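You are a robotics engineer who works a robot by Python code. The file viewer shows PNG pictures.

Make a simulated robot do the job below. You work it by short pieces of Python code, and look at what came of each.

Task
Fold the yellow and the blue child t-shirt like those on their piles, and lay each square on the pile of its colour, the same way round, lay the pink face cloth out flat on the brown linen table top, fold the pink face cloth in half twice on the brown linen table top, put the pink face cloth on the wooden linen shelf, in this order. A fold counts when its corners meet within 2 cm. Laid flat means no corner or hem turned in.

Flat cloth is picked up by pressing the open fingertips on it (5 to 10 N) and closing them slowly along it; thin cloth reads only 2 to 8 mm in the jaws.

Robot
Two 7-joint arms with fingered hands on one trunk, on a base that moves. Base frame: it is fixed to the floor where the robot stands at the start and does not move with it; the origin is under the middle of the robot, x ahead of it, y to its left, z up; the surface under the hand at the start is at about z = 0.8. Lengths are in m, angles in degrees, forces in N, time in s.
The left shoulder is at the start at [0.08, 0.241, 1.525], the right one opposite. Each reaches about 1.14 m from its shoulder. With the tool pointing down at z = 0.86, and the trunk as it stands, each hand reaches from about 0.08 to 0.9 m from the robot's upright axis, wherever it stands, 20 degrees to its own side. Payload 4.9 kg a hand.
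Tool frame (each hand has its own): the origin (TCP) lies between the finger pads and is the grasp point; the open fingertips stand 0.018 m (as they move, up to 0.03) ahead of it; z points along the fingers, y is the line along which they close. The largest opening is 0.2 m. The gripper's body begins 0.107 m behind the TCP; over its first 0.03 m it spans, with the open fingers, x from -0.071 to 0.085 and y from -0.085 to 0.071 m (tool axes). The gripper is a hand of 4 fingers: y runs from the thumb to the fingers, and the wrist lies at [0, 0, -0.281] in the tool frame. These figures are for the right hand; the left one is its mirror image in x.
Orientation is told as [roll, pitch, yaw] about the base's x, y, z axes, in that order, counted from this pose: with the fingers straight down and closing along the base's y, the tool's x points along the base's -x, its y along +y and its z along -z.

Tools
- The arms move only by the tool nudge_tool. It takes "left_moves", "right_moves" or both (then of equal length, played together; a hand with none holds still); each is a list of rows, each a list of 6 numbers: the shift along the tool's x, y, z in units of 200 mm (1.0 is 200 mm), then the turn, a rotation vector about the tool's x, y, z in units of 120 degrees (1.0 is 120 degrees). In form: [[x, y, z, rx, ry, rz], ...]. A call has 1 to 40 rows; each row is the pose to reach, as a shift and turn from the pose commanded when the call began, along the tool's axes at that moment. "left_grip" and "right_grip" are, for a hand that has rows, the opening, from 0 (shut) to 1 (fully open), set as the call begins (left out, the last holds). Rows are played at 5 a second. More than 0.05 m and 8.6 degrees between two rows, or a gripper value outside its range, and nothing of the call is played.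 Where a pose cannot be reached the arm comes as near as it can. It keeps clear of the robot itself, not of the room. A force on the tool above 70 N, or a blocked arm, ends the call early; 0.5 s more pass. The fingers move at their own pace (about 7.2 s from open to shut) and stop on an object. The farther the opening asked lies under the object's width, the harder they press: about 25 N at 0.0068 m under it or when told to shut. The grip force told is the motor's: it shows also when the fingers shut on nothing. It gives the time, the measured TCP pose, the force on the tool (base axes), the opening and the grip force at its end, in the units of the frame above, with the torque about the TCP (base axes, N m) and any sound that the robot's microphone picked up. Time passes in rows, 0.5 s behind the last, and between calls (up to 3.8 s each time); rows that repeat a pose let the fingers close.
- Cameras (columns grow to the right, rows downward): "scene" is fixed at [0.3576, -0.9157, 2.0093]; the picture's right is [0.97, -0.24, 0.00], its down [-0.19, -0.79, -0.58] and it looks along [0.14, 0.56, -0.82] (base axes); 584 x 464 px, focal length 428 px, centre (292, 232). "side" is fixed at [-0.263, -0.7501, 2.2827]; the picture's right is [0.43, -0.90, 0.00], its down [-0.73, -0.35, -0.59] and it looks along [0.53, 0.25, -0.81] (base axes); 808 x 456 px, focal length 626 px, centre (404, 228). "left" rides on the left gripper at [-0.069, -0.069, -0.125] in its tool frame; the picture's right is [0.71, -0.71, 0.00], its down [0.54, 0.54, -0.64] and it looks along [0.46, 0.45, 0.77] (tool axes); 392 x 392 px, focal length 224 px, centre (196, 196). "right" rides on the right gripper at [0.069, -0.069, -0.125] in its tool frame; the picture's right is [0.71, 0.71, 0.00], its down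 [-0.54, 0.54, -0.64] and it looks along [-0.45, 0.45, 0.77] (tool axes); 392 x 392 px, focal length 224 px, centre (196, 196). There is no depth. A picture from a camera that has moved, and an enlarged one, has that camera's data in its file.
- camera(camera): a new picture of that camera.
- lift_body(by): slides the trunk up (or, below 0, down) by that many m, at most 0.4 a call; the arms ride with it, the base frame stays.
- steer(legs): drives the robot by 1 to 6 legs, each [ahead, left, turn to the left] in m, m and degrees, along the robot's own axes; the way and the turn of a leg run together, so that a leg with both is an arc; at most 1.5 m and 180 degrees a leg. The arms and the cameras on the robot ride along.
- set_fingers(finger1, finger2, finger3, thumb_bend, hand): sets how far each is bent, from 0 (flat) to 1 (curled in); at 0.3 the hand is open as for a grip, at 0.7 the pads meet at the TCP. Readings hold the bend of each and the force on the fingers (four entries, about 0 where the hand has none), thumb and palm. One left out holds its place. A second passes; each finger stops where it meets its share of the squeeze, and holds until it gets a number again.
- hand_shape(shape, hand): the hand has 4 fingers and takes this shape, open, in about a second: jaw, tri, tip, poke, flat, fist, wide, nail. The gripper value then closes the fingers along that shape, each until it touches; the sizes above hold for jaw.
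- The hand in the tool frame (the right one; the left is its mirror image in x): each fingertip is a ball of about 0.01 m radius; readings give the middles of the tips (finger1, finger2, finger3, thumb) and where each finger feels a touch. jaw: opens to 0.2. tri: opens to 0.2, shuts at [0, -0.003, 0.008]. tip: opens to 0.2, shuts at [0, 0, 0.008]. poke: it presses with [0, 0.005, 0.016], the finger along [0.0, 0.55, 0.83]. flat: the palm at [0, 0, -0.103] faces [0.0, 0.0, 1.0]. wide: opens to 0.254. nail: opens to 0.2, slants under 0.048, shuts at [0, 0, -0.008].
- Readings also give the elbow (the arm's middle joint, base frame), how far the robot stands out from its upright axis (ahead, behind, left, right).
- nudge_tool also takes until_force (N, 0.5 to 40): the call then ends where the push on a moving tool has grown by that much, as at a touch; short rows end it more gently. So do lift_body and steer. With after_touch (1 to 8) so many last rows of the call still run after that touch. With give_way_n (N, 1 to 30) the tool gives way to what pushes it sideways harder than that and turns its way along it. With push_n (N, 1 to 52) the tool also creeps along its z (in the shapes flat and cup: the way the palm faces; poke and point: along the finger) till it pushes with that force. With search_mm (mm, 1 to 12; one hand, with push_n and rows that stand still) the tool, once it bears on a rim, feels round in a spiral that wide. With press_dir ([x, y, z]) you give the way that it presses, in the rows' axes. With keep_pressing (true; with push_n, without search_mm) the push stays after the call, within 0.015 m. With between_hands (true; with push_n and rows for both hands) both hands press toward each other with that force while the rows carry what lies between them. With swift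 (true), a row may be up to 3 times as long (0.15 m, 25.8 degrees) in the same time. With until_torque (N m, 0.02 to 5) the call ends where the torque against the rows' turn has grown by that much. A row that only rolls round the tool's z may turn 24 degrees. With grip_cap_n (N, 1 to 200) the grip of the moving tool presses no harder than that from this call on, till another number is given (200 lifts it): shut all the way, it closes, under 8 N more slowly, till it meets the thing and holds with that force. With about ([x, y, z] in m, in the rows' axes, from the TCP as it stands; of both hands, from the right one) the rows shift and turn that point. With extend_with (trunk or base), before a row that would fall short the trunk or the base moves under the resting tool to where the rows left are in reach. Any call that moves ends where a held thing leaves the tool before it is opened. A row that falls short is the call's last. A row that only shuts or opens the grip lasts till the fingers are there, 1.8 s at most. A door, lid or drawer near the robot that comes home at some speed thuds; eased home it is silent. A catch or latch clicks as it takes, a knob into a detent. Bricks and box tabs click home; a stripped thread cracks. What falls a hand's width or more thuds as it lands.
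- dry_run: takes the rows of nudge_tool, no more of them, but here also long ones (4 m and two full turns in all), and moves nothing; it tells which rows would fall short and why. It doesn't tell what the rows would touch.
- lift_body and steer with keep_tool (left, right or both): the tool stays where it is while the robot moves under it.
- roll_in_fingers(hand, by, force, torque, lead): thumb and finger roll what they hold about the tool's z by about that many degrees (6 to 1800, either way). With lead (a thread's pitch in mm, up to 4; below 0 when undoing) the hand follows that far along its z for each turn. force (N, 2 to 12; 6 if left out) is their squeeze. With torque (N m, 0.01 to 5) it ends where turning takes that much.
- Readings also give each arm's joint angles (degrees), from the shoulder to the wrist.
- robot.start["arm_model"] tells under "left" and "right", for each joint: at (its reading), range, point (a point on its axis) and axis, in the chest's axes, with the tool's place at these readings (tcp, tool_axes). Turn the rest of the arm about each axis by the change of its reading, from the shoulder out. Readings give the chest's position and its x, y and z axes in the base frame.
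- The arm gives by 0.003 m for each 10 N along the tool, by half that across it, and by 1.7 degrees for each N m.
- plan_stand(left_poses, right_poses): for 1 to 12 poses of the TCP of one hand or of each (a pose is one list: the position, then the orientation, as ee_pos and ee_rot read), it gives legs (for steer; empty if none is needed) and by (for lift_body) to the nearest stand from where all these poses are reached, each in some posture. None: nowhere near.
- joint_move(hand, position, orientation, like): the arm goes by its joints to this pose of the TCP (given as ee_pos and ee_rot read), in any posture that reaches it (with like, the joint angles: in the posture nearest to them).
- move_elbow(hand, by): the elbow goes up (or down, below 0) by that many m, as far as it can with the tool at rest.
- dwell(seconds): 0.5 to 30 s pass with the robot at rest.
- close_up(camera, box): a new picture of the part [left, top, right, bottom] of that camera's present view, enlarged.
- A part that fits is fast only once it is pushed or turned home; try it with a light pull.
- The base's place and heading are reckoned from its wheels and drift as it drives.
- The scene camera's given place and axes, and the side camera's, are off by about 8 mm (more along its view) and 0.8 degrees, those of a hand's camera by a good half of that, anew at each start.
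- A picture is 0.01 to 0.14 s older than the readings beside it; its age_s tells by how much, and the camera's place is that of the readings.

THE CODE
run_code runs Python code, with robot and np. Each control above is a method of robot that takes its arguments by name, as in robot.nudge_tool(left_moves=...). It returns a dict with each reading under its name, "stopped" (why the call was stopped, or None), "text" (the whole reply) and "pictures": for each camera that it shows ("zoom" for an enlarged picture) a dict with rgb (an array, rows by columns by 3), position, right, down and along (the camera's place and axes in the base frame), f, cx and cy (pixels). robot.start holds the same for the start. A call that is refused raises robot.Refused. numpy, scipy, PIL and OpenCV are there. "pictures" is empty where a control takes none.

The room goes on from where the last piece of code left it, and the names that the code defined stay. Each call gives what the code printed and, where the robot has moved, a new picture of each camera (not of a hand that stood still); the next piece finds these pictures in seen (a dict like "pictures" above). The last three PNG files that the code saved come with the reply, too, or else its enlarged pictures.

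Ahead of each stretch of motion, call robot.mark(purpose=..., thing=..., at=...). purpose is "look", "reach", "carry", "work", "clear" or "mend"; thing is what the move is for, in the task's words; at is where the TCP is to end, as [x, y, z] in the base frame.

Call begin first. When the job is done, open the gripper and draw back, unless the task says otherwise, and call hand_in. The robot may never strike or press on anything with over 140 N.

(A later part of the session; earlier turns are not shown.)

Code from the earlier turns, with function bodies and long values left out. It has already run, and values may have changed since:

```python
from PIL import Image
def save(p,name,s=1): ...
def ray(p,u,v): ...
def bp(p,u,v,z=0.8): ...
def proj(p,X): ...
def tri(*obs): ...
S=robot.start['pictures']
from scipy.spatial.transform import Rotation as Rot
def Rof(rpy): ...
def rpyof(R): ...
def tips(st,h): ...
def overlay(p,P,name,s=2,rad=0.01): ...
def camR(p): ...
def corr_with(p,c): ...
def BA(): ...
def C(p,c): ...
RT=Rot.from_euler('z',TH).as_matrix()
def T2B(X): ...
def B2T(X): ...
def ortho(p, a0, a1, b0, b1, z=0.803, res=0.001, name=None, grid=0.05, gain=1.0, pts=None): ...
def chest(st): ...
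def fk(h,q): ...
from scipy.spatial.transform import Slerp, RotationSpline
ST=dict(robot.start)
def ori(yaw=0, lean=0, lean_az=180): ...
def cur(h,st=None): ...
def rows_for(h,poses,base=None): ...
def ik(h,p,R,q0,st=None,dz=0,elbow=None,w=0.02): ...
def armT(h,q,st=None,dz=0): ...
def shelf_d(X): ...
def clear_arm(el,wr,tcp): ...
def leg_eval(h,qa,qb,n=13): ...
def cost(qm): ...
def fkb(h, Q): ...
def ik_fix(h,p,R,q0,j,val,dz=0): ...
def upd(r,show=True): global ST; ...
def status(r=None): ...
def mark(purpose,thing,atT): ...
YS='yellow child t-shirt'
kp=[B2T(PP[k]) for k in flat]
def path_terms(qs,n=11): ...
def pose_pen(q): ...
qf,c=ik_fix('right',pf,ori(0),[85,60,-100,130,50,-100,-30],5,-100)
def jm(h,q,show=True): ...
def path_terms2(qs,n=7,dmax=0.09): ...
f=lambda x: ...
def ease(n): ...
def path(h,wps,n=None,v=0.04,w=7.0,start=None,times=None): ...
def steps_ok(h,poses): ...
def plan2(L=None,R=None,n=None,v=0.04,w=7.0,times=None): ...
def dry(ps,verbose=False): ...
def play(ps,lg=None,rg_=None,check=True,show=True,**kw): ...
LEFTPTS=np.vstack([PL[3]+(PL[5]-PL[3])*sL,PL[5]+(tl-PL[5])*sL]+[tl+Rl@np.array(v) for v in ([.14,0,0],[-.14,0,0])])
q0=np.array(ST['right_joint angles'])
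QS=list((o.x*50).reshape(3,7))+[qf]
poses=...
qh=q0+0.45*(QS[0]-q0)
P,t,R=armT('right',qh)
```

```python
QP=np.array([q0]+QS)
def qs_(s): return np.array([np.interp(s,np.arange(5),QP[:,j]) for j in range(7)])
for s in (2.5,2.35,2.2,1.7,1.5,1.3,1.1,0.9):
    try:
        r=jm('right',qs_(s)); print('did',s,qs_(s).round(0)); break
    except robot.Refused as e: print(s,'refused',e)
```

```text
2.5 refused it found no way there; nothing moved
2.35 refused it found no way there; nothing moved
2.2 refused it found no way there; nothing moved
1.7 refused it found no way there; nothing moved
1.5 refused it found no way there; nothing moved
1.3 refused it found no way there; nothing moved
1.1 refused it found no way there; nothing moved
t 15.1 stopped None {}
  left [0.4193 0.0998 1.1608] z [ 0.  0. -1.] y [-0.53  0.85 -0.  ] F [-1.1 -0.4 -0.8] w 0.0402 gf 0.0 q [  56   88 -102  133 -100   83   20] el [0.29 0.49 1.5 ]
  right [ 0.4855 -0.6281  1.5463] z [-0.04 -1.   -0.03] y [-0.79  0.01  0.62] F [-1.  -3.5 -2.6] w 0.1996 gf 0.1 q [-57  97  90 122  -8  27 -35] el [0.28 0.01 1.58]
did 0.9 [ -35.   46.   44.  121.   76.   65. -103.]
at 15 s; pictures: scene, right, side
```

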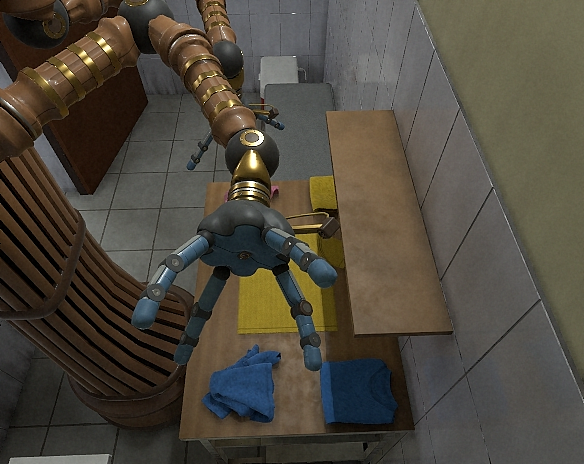

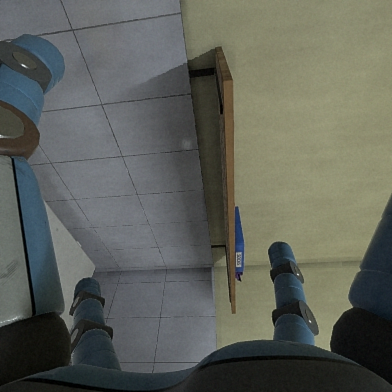

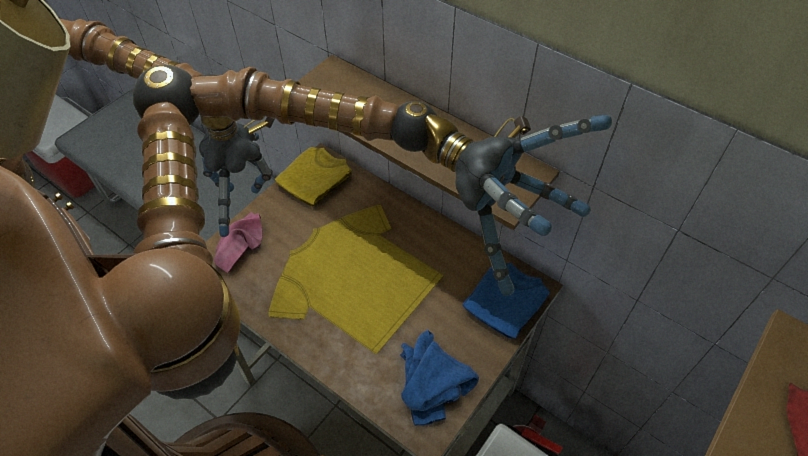

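```python
qc=np.array(ST['right_joint angles'],float)
qe=qc.copy(); qe[5]=-48; qe[3]=131; qe[4]=0; qe[0]+=3
P,T,R=fkb('right',qc+(qe-qc)*np.r_[0,ease(12)][:,None])
off=cur('right')[0]-T[0]
poses=list(zip(T[1:]+off,R[1:]))
for p,Rr in poses[::3]+poses[-1:]:
    F_=np.array([p+Rr@np.array(v) for v in ([.156,0,0],[-.156,0,0],[0,.12,.02],[0,-.12,.02])]); print(p.round(2),Rr[:,2].round(2),'amax',F_[:,0].max().round(2),'zmin',F_[:,2].min().round(2))
print(steps_ok('right',poses))
r=play({'right':poses},rg_=0.2)
```

```text
[ 0.5  -0.63  1.54] [ 0.02 -1.   -0.04] amax 0.59 zmin 1.42
[ 0.56 -0.63  1.54] [ 0.28 -0.96 -0.06] amax 0.66 zmin 1.41
[ 0.63 -0.61  1.54] [ 0.59 -0.81 -0.05] amax 0.72 zmin 1.4
[ 0.67 -0.56  1.55] [ 0.8 -0.6 -0. ] amax 0.75 zmin 1.41
[ 0.68 -0.54  1.56] [ 0.87 -0.49  0.02] amax 0.75 zmin 1.42
(np.float64(0.02419798321449962), np.float64(6.594891988614742))
t 18.0 stopped None {}
  left [0.4193 0.0998 1.1608] z [ 0.  0. -1.] y [-0.53  0.85 -0.  ] F [-0.9 -0.8 -0.1] w 0.0402 gf 0.1 q [  56   88 -102  133 -100   83   20] el [0.29 0.49 1.5 ]
  right [ 0.6808 -0.5351  1.555 ] z [ 0.87 -0.49  0.02] y [-0.44 -0.76  0.47] F [-3.1 -4.6 -4.1] w 0.0451 gf 4.7 q [-54  94  88 131  -1 -48 -31] el [ 0.3  -0.01  1.56]
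at 18 s; pictures: scene, right, side
```

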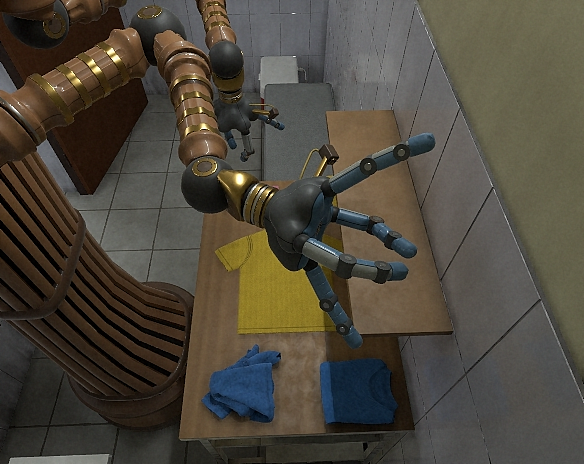

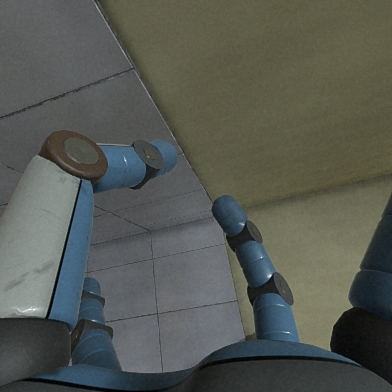

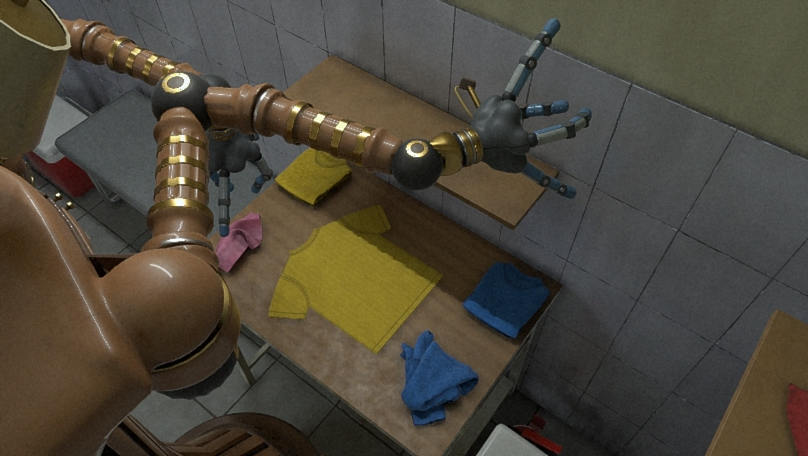

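```python
qc=np.array(ST['right_joint angles'],float); P,t,R=armT('right',qc); q=qc
for q3 in (70,50,30,10,-10,-30,-50,-70,-90):
    q,c=ik_fix('right',t,R,q,2,q3); Pq=armT('right',q)[0]; print(q.round(0),Pq[3].round(2),round(c,6),np.linalg.norm(LEFTPTS-Pq[3],axis=1).min().round(2))
r=upd(robot.move_elbow(hand='right',by=-0.5)); print(r['text'][:300])
```

```text
[-48.  64.  70. 131. -16. -53.  11.] [ 0.3  -0.06  1.34] 0.0 0.2
[-35.  45.  50. 131. -22. -61.  37.] [ 0.3  -0.18  1.23] 0.0 0.21
[-18.  36.  30. 131. -23. -67.  53.] [ 0.29 -0.27  1.18] 0.0 0.29
[ -1.  33.  10. 131. -23. -71.  63.] [ 0.28 -0.34  1.17] 0.0 0.37
[ 17.  33. -10. 131. -22. -75.  73.] [ 0.27 -0.41  1.17] 0.0 0.44
[ 34.  36. -30. 131. -20. -79.  84.] [ 0.26 -0.49  1.19] 0.0 0.51
[ 50.  45. -50. 131. -17. -84.  98.] [ 0.24 -0.58  1.23] 0.0 0.61
[ 64.  64. -70. 131. -10. -89. 121.] [ 0.22 -0.69  1.34] 0.0 0.74
[ 69.  97. -90. 131.   4. -91. 157.] [ 0.2  -0.74  1.58] 0.0 0.88
Traceback (most recent call last):
  File "code39", line 4, in <module>
    r=upd(robot.move_elbow(hand='right',by=-0.5)); print(r['text'][:300])
          ~~~~~~~~~~~~~~~~^^^^^^^^^^^^^^^^^^^^^^
Refused: -0.5 is not a number from -0.4 to 0.4
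at 18 s; pictures: none, as the robot has not moved
```

```python
r=upd(robot.move_elbow(hand='right',by=-0.4)); print(r['text'][:300])
```

```text
t 22.0 stopped None {}
  left [0.4193 0.0992 1.161 ] z [ 0.  0. -1.] y [-0.53  0.85 -0.  ] F [ 0.1 -1.  -0.2] w 0.0402 gf 0.0 q [  56   88 -102  133  -99   83   20] el [0.28 0.49 1.5 ]
  right [ 0.6805 -0.5353  1.5543] z [ 0.87 -0.49  0.02] y [-0.44 -0.76  0.47] F [-3.4 -2.6 -3.6] w 0.0406 gf 0.0 q [ -5  33  14 131 -24 -70  61] el [ 0.28 -0.33  1.17]
t: 22.0
left_ee_pos: [0.4307, 0.0106, 1.161]
left_ee_rot: [0.0, -0.1, 20.3]
left_wrist_force: [-0.1, -1.0, -0.2]
left_moment: [0.19, -0.04, 0.03]
left_gripper_width: 0.0402
left_finger_force: 0.0
left_shape: tip
left_bend: [0.0, 0.62, 0.0, 0.62]
left_finger forces: [0.0, 0.0, 0.1, 0.1, 0.0, 0.0]
lef
at 22 s; pictures: scene, right, side
```

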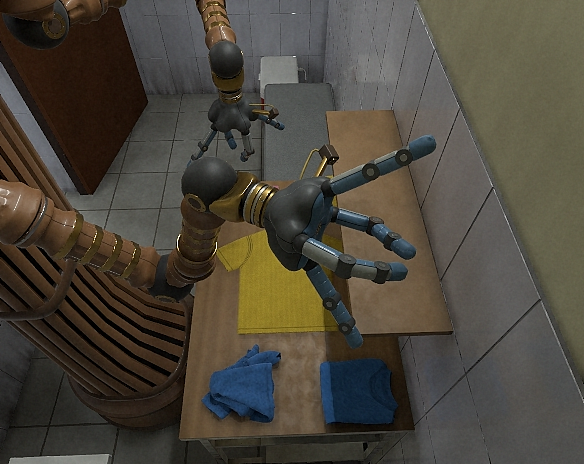

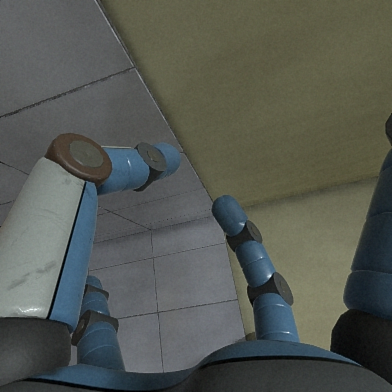

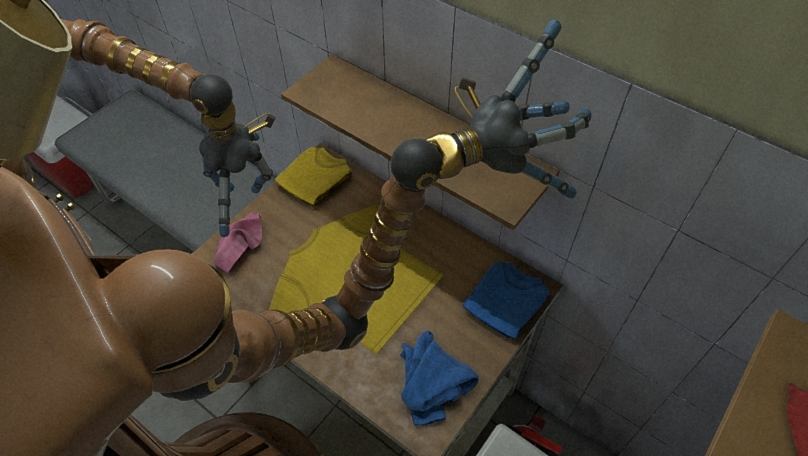

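```python
qc=np.array(ST['right_joint angles'],float)
for pf,R_,q6 in (([0.44,-0.37,1.16],ori(0),-95),([0.46,-0.30,1.2],ori(0,35,220),-75),([0.50,-0.25,1.32],ori(0,60,220),-65)):
    qq,c=ik_fix('right',pf,R_,qf,1,75)
    a=path_terms2([qc,qq],n=9); print(qq.round(0),round(c,5),a[:3]); print(a[3][0].round(2))
```

```text
[ 66.  75. -94. 129.  76. -96. -27.] 0.0 (np.float64(2.229120305363076), [np.float64(0.3591224152050298)], np.float64(22.573185727380615))
[[ 0.67 -0.54  1.56  0.87 -0.49  0.02  0.28 -0.33  1.17]
 [ 0.7  -0.45  1.62  0.96 -0.26  0.1   0.31 -0.36  1.2 ]
 [ 0.7  -0.35  1.66  0.99 -0.02  0.11  0.33 -0.41  1.23]
 [ 0.7  -0.27  1.65  0.98  0.2   0.02  0.34 -0.46  1.26]
 [ 0.68 -0.21  1.59  0.92  0.34 -0.17  0.34 -0.51  1.29]
 [ 0.66 -0.19  1.49  0.82  0.38 -0.44  0.33 -0.57  1.32]
 [ 0.62 -0.21  1.37  0.63  0.3  -0.71  0.3  -0.62  1.35]
 [ 0.55 -0.28  1.25  0.36  0.16 -0.92  0.27 -0.67  1.38]
 [ 0.44 -0.37  1.16 -0.   -0.   -1.    0.22 -0.72  1.41]]
[  79.   75. -101.  143.   58.  -64.  -23.] 0.0 (np.float64(2.210830103989691), [np.float64(0.36704826207686597)], np.float64(23.18884115175031))
[[ 0.67 -0.54  1.56  0.87 -0.49  0.02  0.28 -0.33  1.17]
 [ 0.68 -0.47  1.66  0.93 -0.31  0.2   0.31 -0.37  1.2 ]
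 [ 0.66 -0.39  1.72  0.95 -0.09  0.31  0.33 -0.42  1.23]
 [ 0.65 -0.3   1.73  0.94  0.13  0.32  0.33 -0.48  1.26]
 [ 0.64 -0.23  1.69  0.92  0.33  0.2   0.32 -0.55  1.29]
 [ 0.63 -0.19  1.59  0.89  0.45 -0.02  0.29 -0.61  1.31]
 [ 0.6  -0.2   1.47  0.82  0.49 -0.31  0.25 -0.67  1.34]
 [ 0.55 -0.24  1.33  0.67  0.44 -0.59  0.19 -0.72  1.37]
 [ 0.46 -0.3   1.2   0.44  0.37 -0.82  0.12 -0.76  1.4 ]]
[ 81.  75. -96. 147.  46. -46. -14.] 0.0 (np.float64(2.0352792165870803), [np.float64(0.3465197427727324)], np.float64(19.773553113841587))
[[ 0.67 -0.54  1.56  0.87 -0.49  0.02  0.28 -0.33  1.17]
 [ 0.67 -0.48  1.67  0.91 -0.34  0.25  0.31 -0.37  1.2 ]
 [ 0.64 -0.41  1.75  0.9  -0.14  0.41  0.33 -0.43  1.23]
 [ 0.62 -0.33  1.78  0.88  0.08  0.47  0.33 -0.49  1.26]
 [ 0.6  -0.26  1.76  0.86  0.3   0.42  0.32 -0.55  1.29]
 [ 0.59 -0.2   1.68  0.85  0.47  0.26  0.29 -0.62  1.32]
 [ 0.58 -0.19  1.57  0.83  0.56  0.02  0.24 -0.68  1.35]
 [ 0.56 -0.21  1.45  0.77  0.58 -0.25  0.18 -0.73  1.37]
 [ 0.5  -0.25  1.32  0.66  0.56 -0.5   0.11 -0.76  1.4 ]]
at 22 s; pictures: none, as the robot has not moved
```

```python
def hand_pts(p,R,open_=0.04):
    y=open_/2+0.03
    return np.array([p+R@np.array(v) for v in ([.156,0,-0.005],[-.156,0,-0.005],[.11,0,-0.06],[-.11,0,-0.06],[0,y,.018],[0,-y,.018],[0,.075,-.07],[0,-.075,-.07],[.085,-.085,-.125],[-.085,-.085,-.125],[.07,.07,-.13],[-.07,.07,-.13])])
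def report(ps):
    for h,poses in ps.items():
        Fs=np.array([hand_pts(p,R) for p,R in poses]); W=np.array([p-0.281*R[:,2] for p,R in poses])
        print(h,len(poses),'rows; wall gap %.3f shelf gap hand %.3f wrist %.3f zmin %.3f'%(0.873-Fs[...,0].max(),shelf_d(Fs.reshape(-1,3)).min(),shelf_d(W).min()-0.045,Fs[...,2].min()))
q1_=np.array([28,36,-30,131,25,-62,10.]); P,t,R=armT('right',q1_); print(t.round(2),R.round(2),P[3].round(2),P[5].round(2))
q2_=np.array([45,38,-52,130,42,-78,-15.]); P2,t2,R2=armT('right',q2_); print(t2.round(2),R2.round(2),P2[3].round(2),P2[5].round(2))
ps=plan2(R=[(t,R),(t2,R2)]); report(ps); dry(ps,True)
```

```text
[ 0.69 -0.25  1.58] [[-0.38 -0.08  0.92]
 [ 0.93 -0.06  0.37]
 [ 0.02  0.99  0.1 ]] [ 0.27 -0.46  1.18] [ 0.43 -0.36  1.55]
[ 0.65 -0.21  1.39] [[-0.66  0.09  0.75]
 [ 0.67  0.53  0.52]
 [-0.35  0.84 -0.41]] [ 0.23 -0.53  1.19] [ 0.44 -0.35  1.5 ]
right 21 rows; wall gap 0.119 shelf gap hand 0.132 wrist 0.334 zmin 1.333
DRY every row is in reach
right fingertips at the last pose, as now bent (base frame): [[0.506, -0.226, 1.34], [0.603, -0.317, 1.408], [0.655, -0.453, 1.442], [0.591, -0.347, 1.358]]
at 22 s; pictures: scene, side
```

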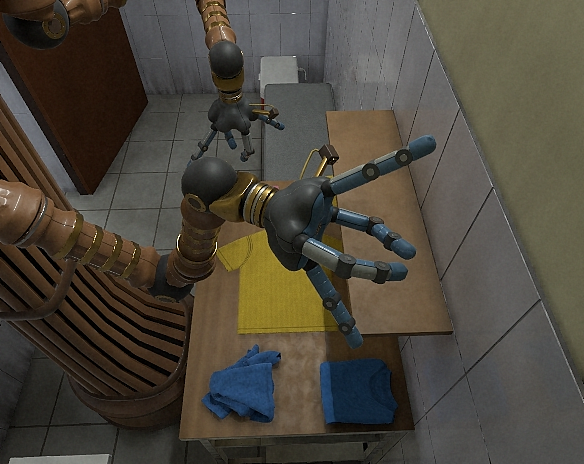

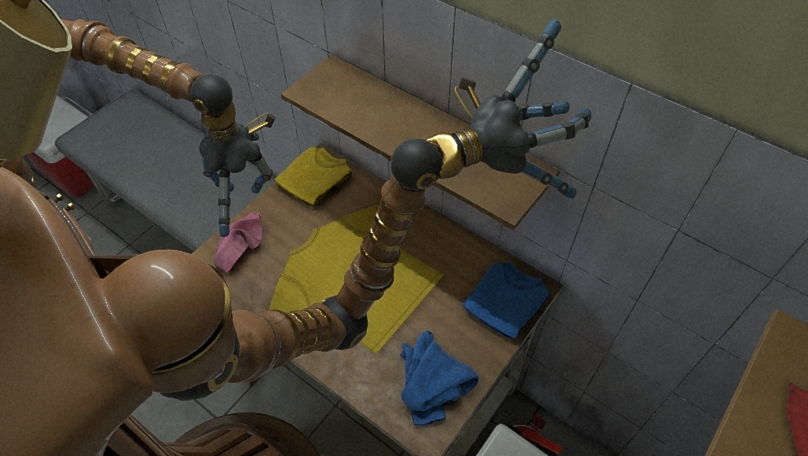

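```python
mark('reach',YS,[0.41,-0.27,0.82])
ps=plan2(R=[(t2,R2)]); report(ps)
r=play(ps)
```

```text
right 20 rows; wall gap 0.125 shelf gap hand 0.132 wrist 0.334 zmin 1.333
t 27.0 stopped None {}
  left [0.4193 0.0997 1.1609] z [ 0.  0. -1.] y [-0.53  0.85 -0.  ] F [-0.2 -0.9 -0.2] w 0.0402 gf 0.1 q [  56   88 -102  133  -99   83   20] el [0.28 0.49 1.5 ]
  right [ 0.6474 -0.2061  1.3861] z [ 0.74  0.53 -0.42] y [0.09 0.54 0.84] F [-2.3 -1.6 -1.7] w 0.0406 gf 0.1 q [ 11  26 -11 131  36 -93 -33] el [ 0.23 -0.38  1.14]
at 27 s; pictures: scene, right, side
```

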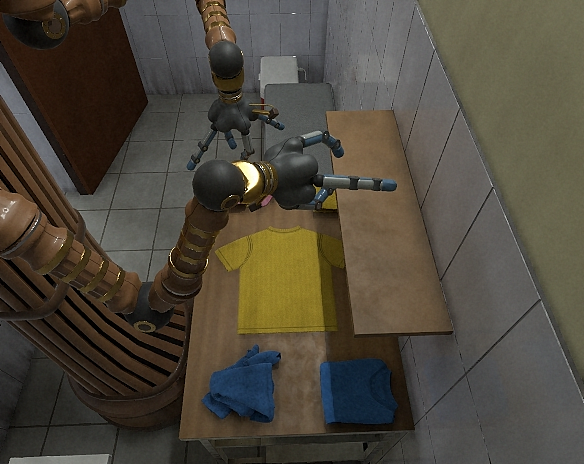

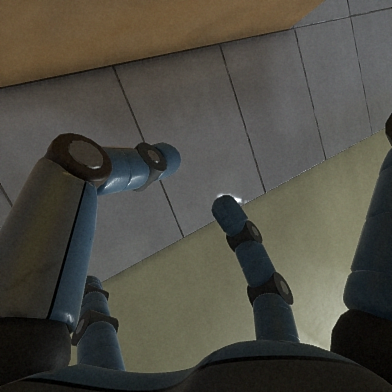

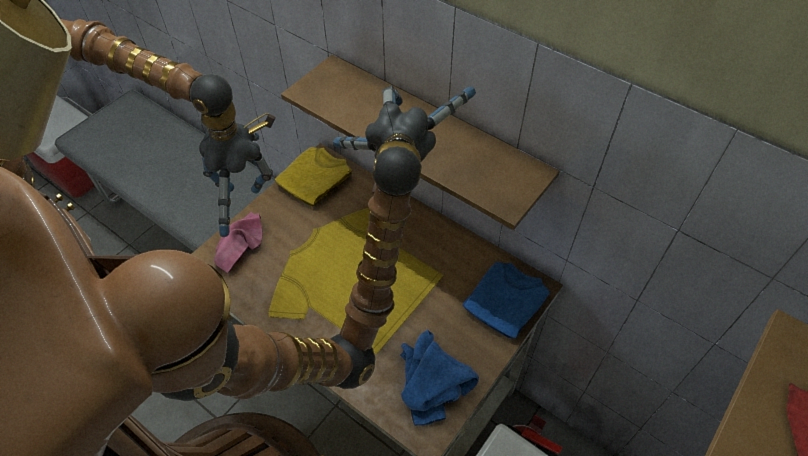

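```python
ps=plan2(R=[([0.56,-0.22,1.28],ori(0,38,225)),([0.45,-0.30,1.17],ori(0))],w=5); report(ps)
r=play(ps)
```

```text
right 19 rows; wall gap 0.127 shelf gap hand 0.046 wrist 0.289 zmin 1.152
t 31.9 stopped None {}
  left [0.4192 0.0989 1.161 ] z [ 0.  0. -1.] y [-0.53  0.85  0.  ] F [-0.1 -0.4 -0.1] w 0.0402 gf 0.0 q [  56   88 -102  133 -100   83   20] el [0.28 0.49 1.5 ]
  right [ 0.4492 -0.2984  1.17  ] z [ 0.01  0.   -1.  ] y [0. 1. 0.] F [0.6 1.2 0.1] w 0.0406 gf 0.0 q [  56   62  -85  129   70 -110  -22] el [ 0.26 -0.65  1.32]
at 32 s; pictures: scene, right, side
```

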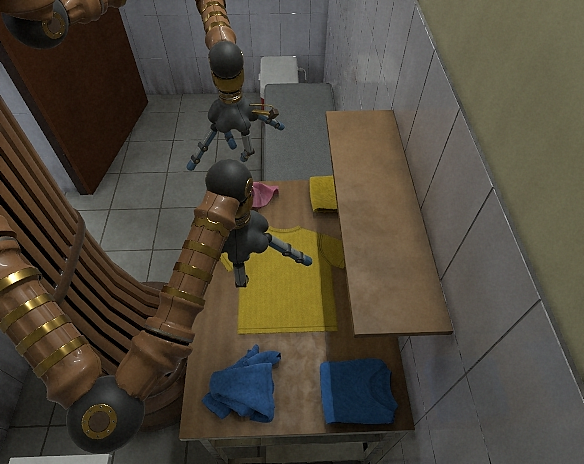

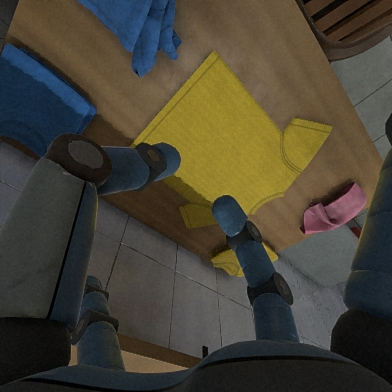

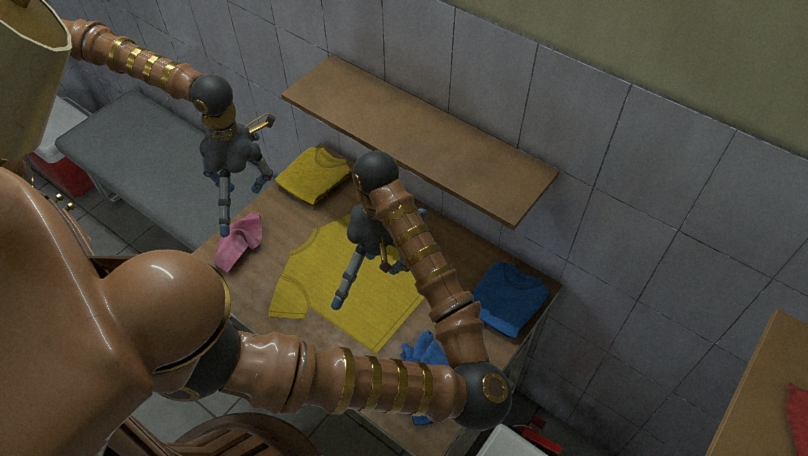

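```python
def safe(ps,wall=0.015,shelf=0.02):
    for h,poses in ps.items():
        Fs=np.array([hand_pts(p,R) for p,R in poses]); W=np.array([p-0.281*R[:,2] for p,R in poses])
        w=0.873-Fs[...,0].max(); s=min(shelf_d(Fs.reshape(-1,3)).min(),shelf_d(W).min()-0.045)
        print(h,len(poses),'rows; wall gap %.3f shelf gap %.3f zmin %.3f'%(w,s,Fs[...,2].min()))
        assert w>wall and s>shelf
    return ps
mark('reach',YS,[0.345,-0.03,0.82])
r=upd(robot.lift_body(by=-0.22))
# near sleeve: pinch along the cuff
P1=np.array([0.311,-0.0044]);P2=np.array([0.3624,-0.0867]); c=(P2-P1)/np.linalg.norm(P2-P1); nrm=np.array([-c[1],c[0]])
G1=P1+c*0.036+nrm*0.013
G2=np.array([0.411,-0.266])
print(G1,c,nrm)
ps=safe(plan2(L=[([*G1,0.865],ori(32)),([*G1,0.83],ori(32))],R=[([*G2,0.865],ori(0)),([*G2,0.83],ori(0))],v=0.03))
r=play(ps)
print(ST['left_fingertips'],ST['right_fingertips'],ST['chest position'])
```

```text
t 35.1 stopped None {}
  left [0.4189 0.0987 0.9419] z [ 0.  0. -1.] y [-0.53  0.85  0.  ] F [-0.5  0.2 -0.7] w 0.0402 gf 0.0 q [  56   88 -101  133 -100   83   20] el [0.28 0.49 1.28]
  right [ 0.4494 -0.2981  0.9505] z [ 0.01  0.   -1.  ] y [0. 1. 0.] F [-2.3 -0.3 -0.7] w 0.0406 gf 0.1 q [  56   63  -85  128   70 -110  -22] el [ 0.26 -0.65  1.1 ]
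[ 0.34109619 -0.02804782] [ 0.529721   -0.84817195] [0.84817195 0.529721  ]
left 9 rows; wall gap 0.334 shelf gap 0.191 zmin 0.812
right 9 rows; wall gap 0.274 shelf gap 0.187 zmin 0.812
t 38.0 stopped None {}
  left [ 0.3415 -0.0275  0.8289] z [ 0. -0. -1.] y [-0.53  0.85 -0.  ] F [ 0.4 -0.  -0.9] w 0.0402 gf 0.2 q [  39   77 -114  133 -116   82   41] el [0.36 0.38 1.19]
  right [ 0.4113 -0.2663  0.8288] z [-0.01 -0.   -1.  ] y [ 0.  1. -0.] F [-1.3 -1.   0.9] w 0.0406 gf 0.1 q [  56   65 -106  127   61  -94  -16] el [ 0.26 -0.65  1.11]
[[-0.1464, 0.0006, -0.0134], [0.0003, 0.0302, 0.0078], [0.1462, -0.0003, -0.013], [0.0007, -0.0301, 0.0075]] [[0.1445, -0.0004, -0.0117], [0.0002, 0.0304, 0.0079], [-0.1449, -0.0001, -0.0121], [0.0, -0.0295, 0.0078]] [-0.0923, -0.0843, 1.305]
at 38 s; pictures: scene, right, left, side
```

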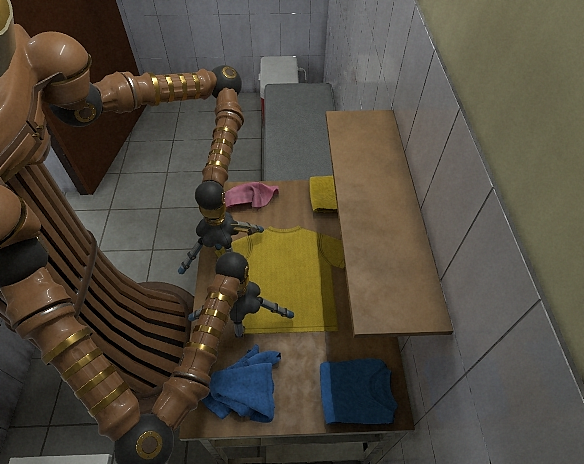

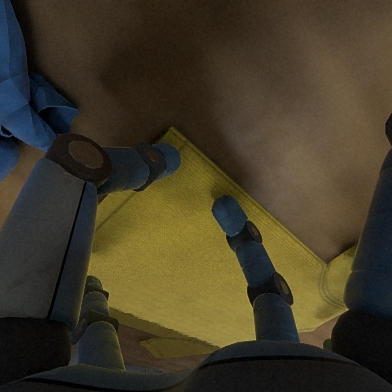

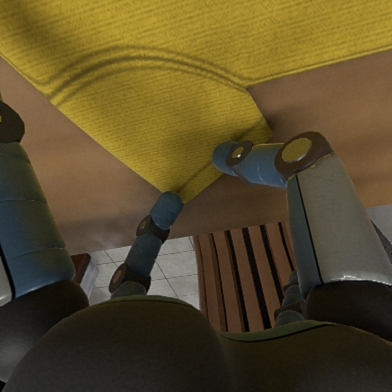

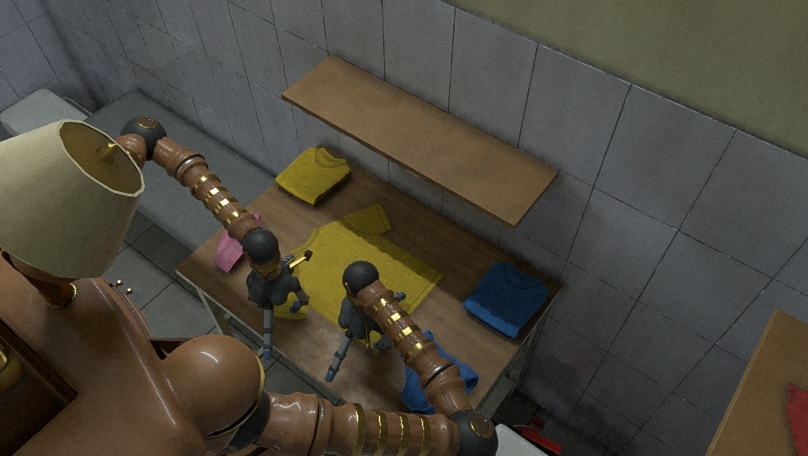

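```python
def hold(h,n,d=(0,0,0)):
    p,R=cur(h); return [(p+np.array(d,float)*(i+1)/n,R) for i in range(n)]
def fing():
    for h in('left','right'): print(' ',h,'ff',ST[h+'_finger forces'],'tips',ST[h+'_fingertips'][1],ST[h+'_fingertips'][3],'bend',ST[h+'_bend'])
ps={h:[(cur(h)[0]+[0,0,-d],cur(h)[1]) for d in (0.003,0.006,0.006,0.006,0.006,0.006)] for h in('left','right')}
r=play(ps,check=False,push_n=7); fing(); print(r['text'])
```

```text
t 39.7 stopped None {}
  left [ 0.3417 -0.0277  0.8198] z [ 0.   -0.01 -1.  ] y [-0.53  0.85 -0.01] F [-0.3 -0.5  7.9] w 0.0398 gf 0.1 q [  39   77 -116  132 -118   81   40] el [0.36 0.38 1.18]
  right [ 0.4108 -0.2665  0.8205] z [-0.01 -0.   -1.  ] y [ 0.  1. -0.] F [-1.4 -0.7  5.1] w 0.041 gf 0.0 q [  56   65 -106  127   60  -93  -16] el [ 0.26 -0.65  1.1 ]
  left ff [0.0, 0.0, 0.0, 0.1, 0.1, 0.0] tips [0.0003, 0.0293, 0.0082] [0.0005, -0.0289, 0.0084] bend [0.0, 0.62, 0.0, 0.62]
  right ff [0.0, 0.0, 0.1, 0.0, 0.0, 0.0] tips [0.0002, 0.0304, 0.0079] [-0.0001, -0.029, 0.0078] bend [0.0, 0.62, 0.0, 0.62]
t: 39.7
left_ee_pos: [0.3286, -0.0976, 0.8198]
left_ee_rot: [-0.4, 0.1, 19.9]
left_wrist_force: [-0.4, -0.4, 7.9]
left_mean force: [-0.31, -0.51, 7.59]
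left_moment: [-0.07, -0.11, 0.09]
left_gripper_width: 0.0398
left_finger_force: 0.1
left_shape: tip
left_bend: [0.0, 0.62, 0.0, 0.62]
left_finger forces: [0.0, 0.0, 0.0, 0.1, 0.1, 0.0]
left_fingertips: [[-0.1464, 0.0006, -0.0134], [0.0003, 0.0293, 0.0082], [0.1462, -0.0003, -0.013], [0.0005, -0.0289, 0.0084]]
left_joint angles: [38.7, 76.7, -115.5, 132.2, -117.6, 80.7, 40.5]
left_elbow: [0.432, 0.298, 1.185]
right_ee_pos: [0.347, -0.3455, 0.8205]
right_ee_rot: [-0.1, 0.3, -12.1]
right_wrist_force: [-1.5, -0.4, 5.1]
right_mean force: [-1.59, -0.59, 3.12]
right_moment: [0.18, -0.09, -0.05]
right_gripper_width: 0.041
right_finger_force: 0.0
right_shape: tip
right_bend: [0.0, 0.62, 0.0, 0.62]
right_finger forces: [0.0, 0.0, 0.1, 0.0, 0.0, 0.0]
right_fingertips: [[0.1445, -0.0004, -0.0117], [0.0002, 0.0304, 0.0079], [-0.1449, -0.0001, -0.0121], [-0.0001, -0.029, 0.0078]]
right_joint angles: [56.2, 64.6, -106.5, 126.7, 60.1, -93.1, -16.3]
right_elbow: [0.117, -0.69, 1.103]
left joints allow a turn about the tool's z of: [230.0, -150.0]
right joints allow a turn about the tool's z of: [200.0, -170.0]
trunk travel left (down, up): [-0.322, 0.518]
robot x, y, heading: [-0.0972, -0.085, -11.8]
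stands out: [0.65, 0.3, 0.56, 0.63]
chest position: [-0.0931, -0.0842, 1.3051]
chest axes: [[0.9785, -0.2062, -0.0033], [0.2062, 0.9785, 0.0004], [0.0032, -0.0011, 1.0]]
at 40 s; pictures: scene, right, left, side
```

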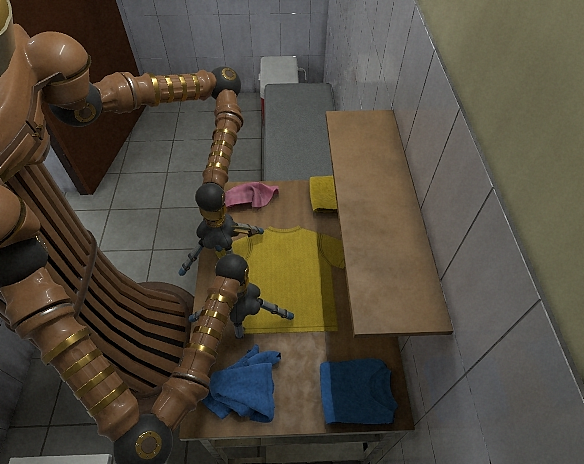

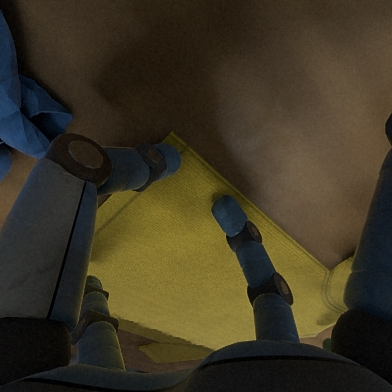

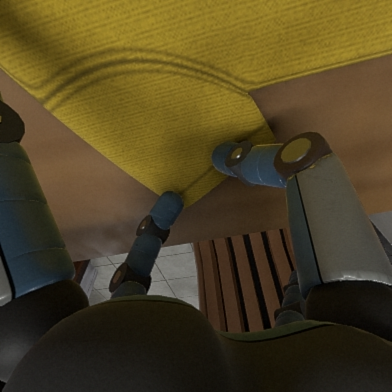

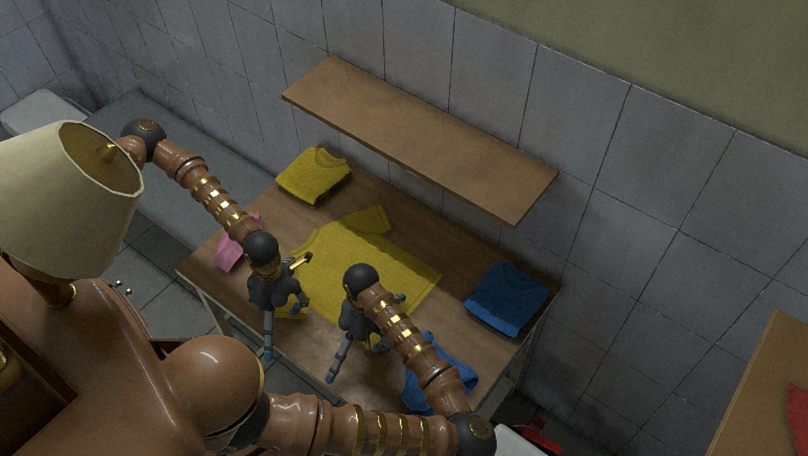

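```python
def rawrows(dys,dz=0): return [[0,float(d)/0.2,float(dz)/0.2,0,0,0] for d in dys]
r=upd(robot.nudge_tool(left_moves=rawrows([0]*8),right_moves=rawrows([0.003,0.007,0.011,0.015,0.016,0.016,0.016,0.016]),left_grip=0.0,right_grip=0.0,push_n=7)); fing()
def zoomh(h,box=(120,90,300,270),name=None,g=0.7,size=700):
    q=robot.close_up(camera=h,box=list(box))['pictures']['zoom']
    im=np.clip(255*(q['rgb']/255.)**g,0,255).astype(np.uint8); im=np.array(Image.fromarray(im).resize((size,int(size*im.shape[0]/im.shape[1])),Image.LANCZOS))
    if name: Image.fromarray(im).save(name)
    return im,q
def both(name='a.png',box=(110,80,310,280)): Image.fromarray(np.hstack([zoomh('left',box)[0],zoomh('right',box,g=0.55)[0]])).save(name)
both()
```

```text
t 41.8 stopped None {}
  left [ 0.3414 -0.0272  0.8201] z [ 0. -0. -1.] y [-0.53  0.85 -0.  ] F [-1.9  1.7  5.6] w 0.0094 gf 25.4 q [  39   77 -115  132 -117   81   40] el [0.36 0.38 1.18]
  right [ 0.4105 -0.2501  0.8206] z [-0.01 -0.   -1.  ] y [ 0.  1. -0.] F [-0.8 -1.8  6.4] w 0.0002 gf 24.8 q [  54   64 -106  126   60  -94  -15] el [ 0.27 -0.64  1.1 ]
  left ff [0.0, 0.1, 0.0, 0.0, 0.0, 0.1] tips [0.0007, 0.0248, 0.0074] [0.0008, -0.0016, 0.0078] bend [0.0, 0.63, 0.0, 0.7]
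  right ff [0.0, 0.1, 0.0, 0.1, 0.0, 0.0] tips [0.0003, 0.0103, 0.0087] [0.0006, -0.0097, 0.009] bend [0.0, 0.7, 0.0, 0.7]
at 42 s; pictures: scene, right, left, side, a.png
```

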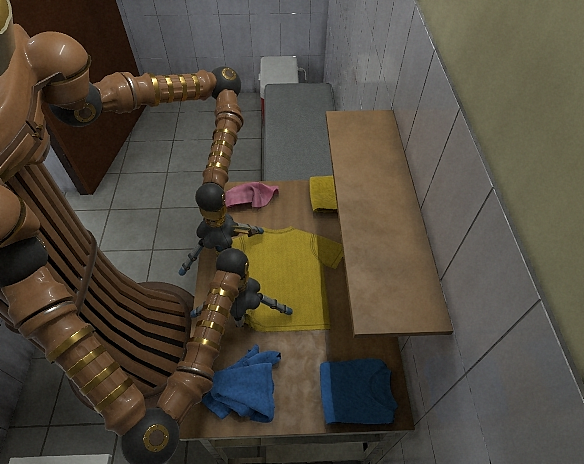

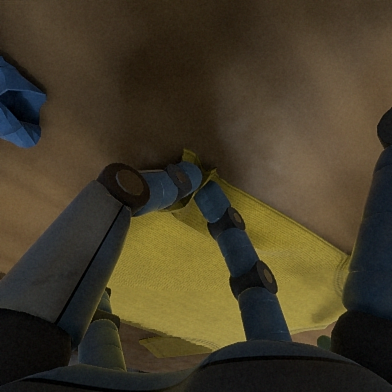

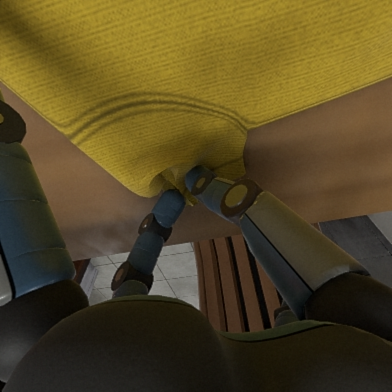

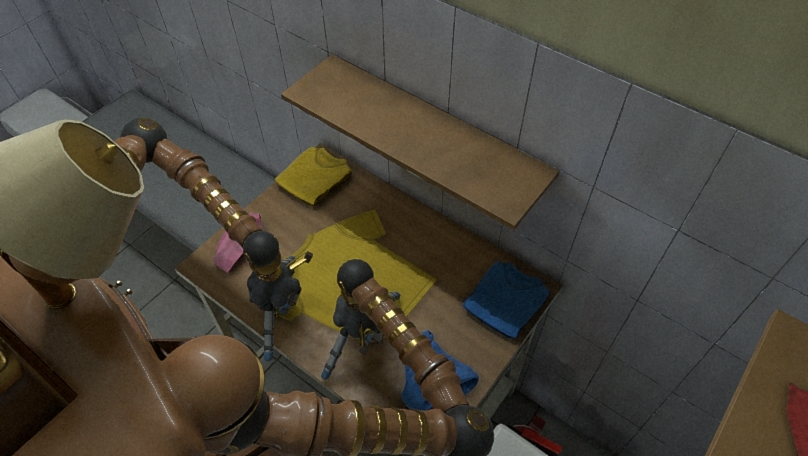

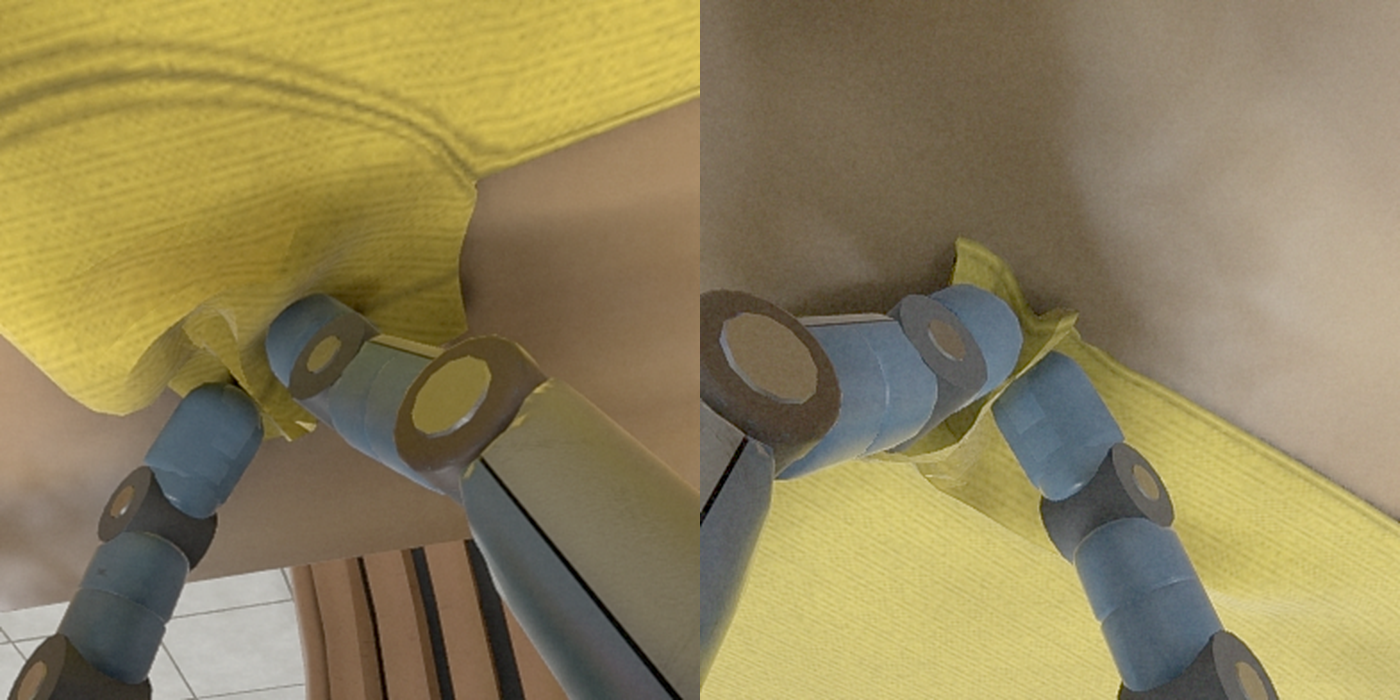

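```python
def zoomT(cam,a0,a1,b0,b1,z=0.81):
    p=C(S[cam],cam) if cam in('scene','side') else C(robot.camera(camera=cam)['pictures'][cam],cam)
    uv=proj(p,T2B([[a,b,z] for a in(a0,a1) for b in(b0,b1)]))
    H,W=p['rgb'].shape[:2]
    box=[int(max(0,uv[:,0].min())),int(max(0,uv[:,1].min())),int(min(W,uv[:,0].max())),int(min(H,uv[:,1].max()))]
    return C(robot.close_up(camera=cam,box=box)['pictures']['zoom'],cam)
def top(a0=0.27,a1=0.85,b0=-0.38,b1=0.17,z=0.805,cams=('side','scene'),name='a.png',res=0.0007,pts=None,gain=1.4):
    ims=[];qs={}
    for c_ in cams:
        q=zoomT(c_,a0,a1,b0,b1,z); qs[c_]=q; ims.append(ortho(q,a0,a1,b0,b1,z=z,res=res,gain=gain,pts=pts))
    Image.fromarray(np.hstack(ims)).save(name); return qs
qs=top(pts=kp)
```

```text
at 46 s; pictures: a.png
```

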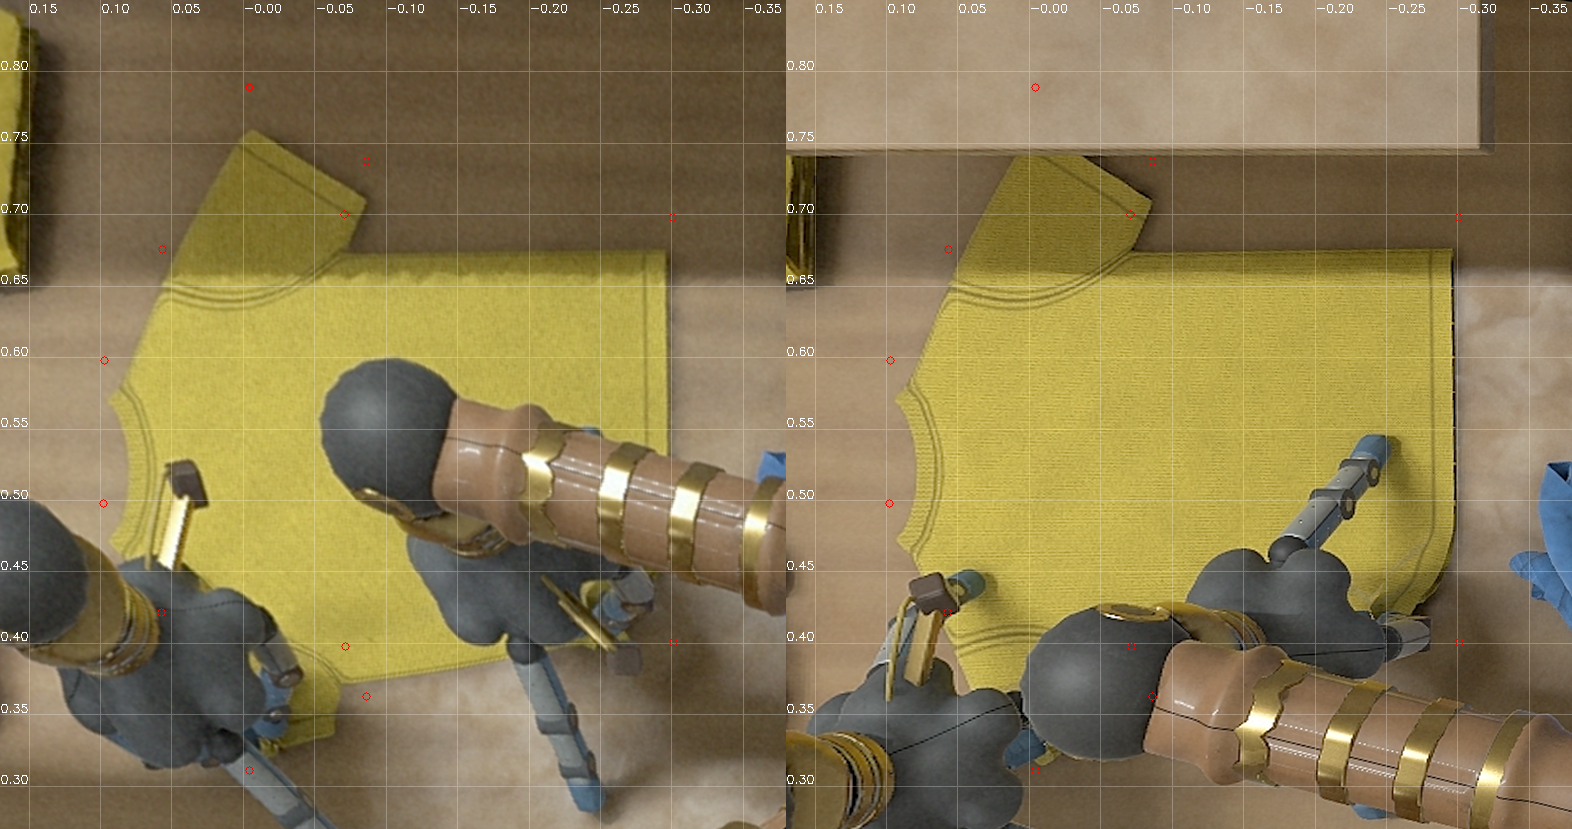

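```python
def arc(h,end,height,n,Rend=None,hold_n=0):
    p0,R=cur(h); end=np.array(end,float); out=[]
    sl=Slerp([0,1],Rot.from_matrix([R,Rend if Rend is not None else R]))
    for s in ease(n):
        u=(1-np.cos(np.pi*s))/2; u=0.7*u+0.3*s
        p=p0+(end-p0)*u; p[2]+=height*np.sin(np.pi*s)
        out.append((p,sl(s).as_matrix()))
    return out+[out[-1]]*hold_n
mark('work',YS,[0.535,-0.027,0.838])
ps=safe({'left':arc('left',[0.535,-0.025,0.84],0.078,14),'right':arc('right',[0.475,-0.252,0.836],0.035,14)})
r=play(ps); fing(); qs=top(); both('b.png',box=(40,20,360,340))
```

```text
left 14 rows; wall gap 0.205 shelf gap 0.108 zmin 0.813
right 14 rows; wall gap 0.242 shelf gap 0.165 zmin 0.807
t 47.3 stopped stopped in row 6 (left hand): the held thing left the tool; the commanded pose is now the measured one {}
  left [ 0.4047 -0.026   0.8961] z [-0. -0. -1.] y [-0.53  0.85 -0.  ] F [-0.9  0.2 -0.7] w 0.0011 gf 0.0 q [  38   83 -105  129 -105   83   34] el [0.37 0.38 1.24]
  right [ 0.4323 -0.2501  0.8562] z [-0.01 -0.   -1.  ] y [ 0.  1. -0.] F [-0.9  0.7  1.1] w 0.0 gf 24.9 q [  52   66 -101  126   64  -96  -15] el [ 0.28 -0.64  1.12]
  left ff [0.0, 0.0, 0.0, 0.0, 0.0, 0.0] tips [0.0019, 0.0178, 0.0076] [-0.0005, -0.004, 0.0082] bend [0.0, 0.67, 0.0, 0.74]
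  right ff [0.0, 0.0, 0.1, 0.0, 0.0, 0.0] tips [0.0016, 0.0055, 0.006] [0.0001, -0.0084, 0.0078] bend [0.2, 0.72, 0.2, 0.7]
at 47 s; pictures: scene, right, left, side, a.png, b.png
```

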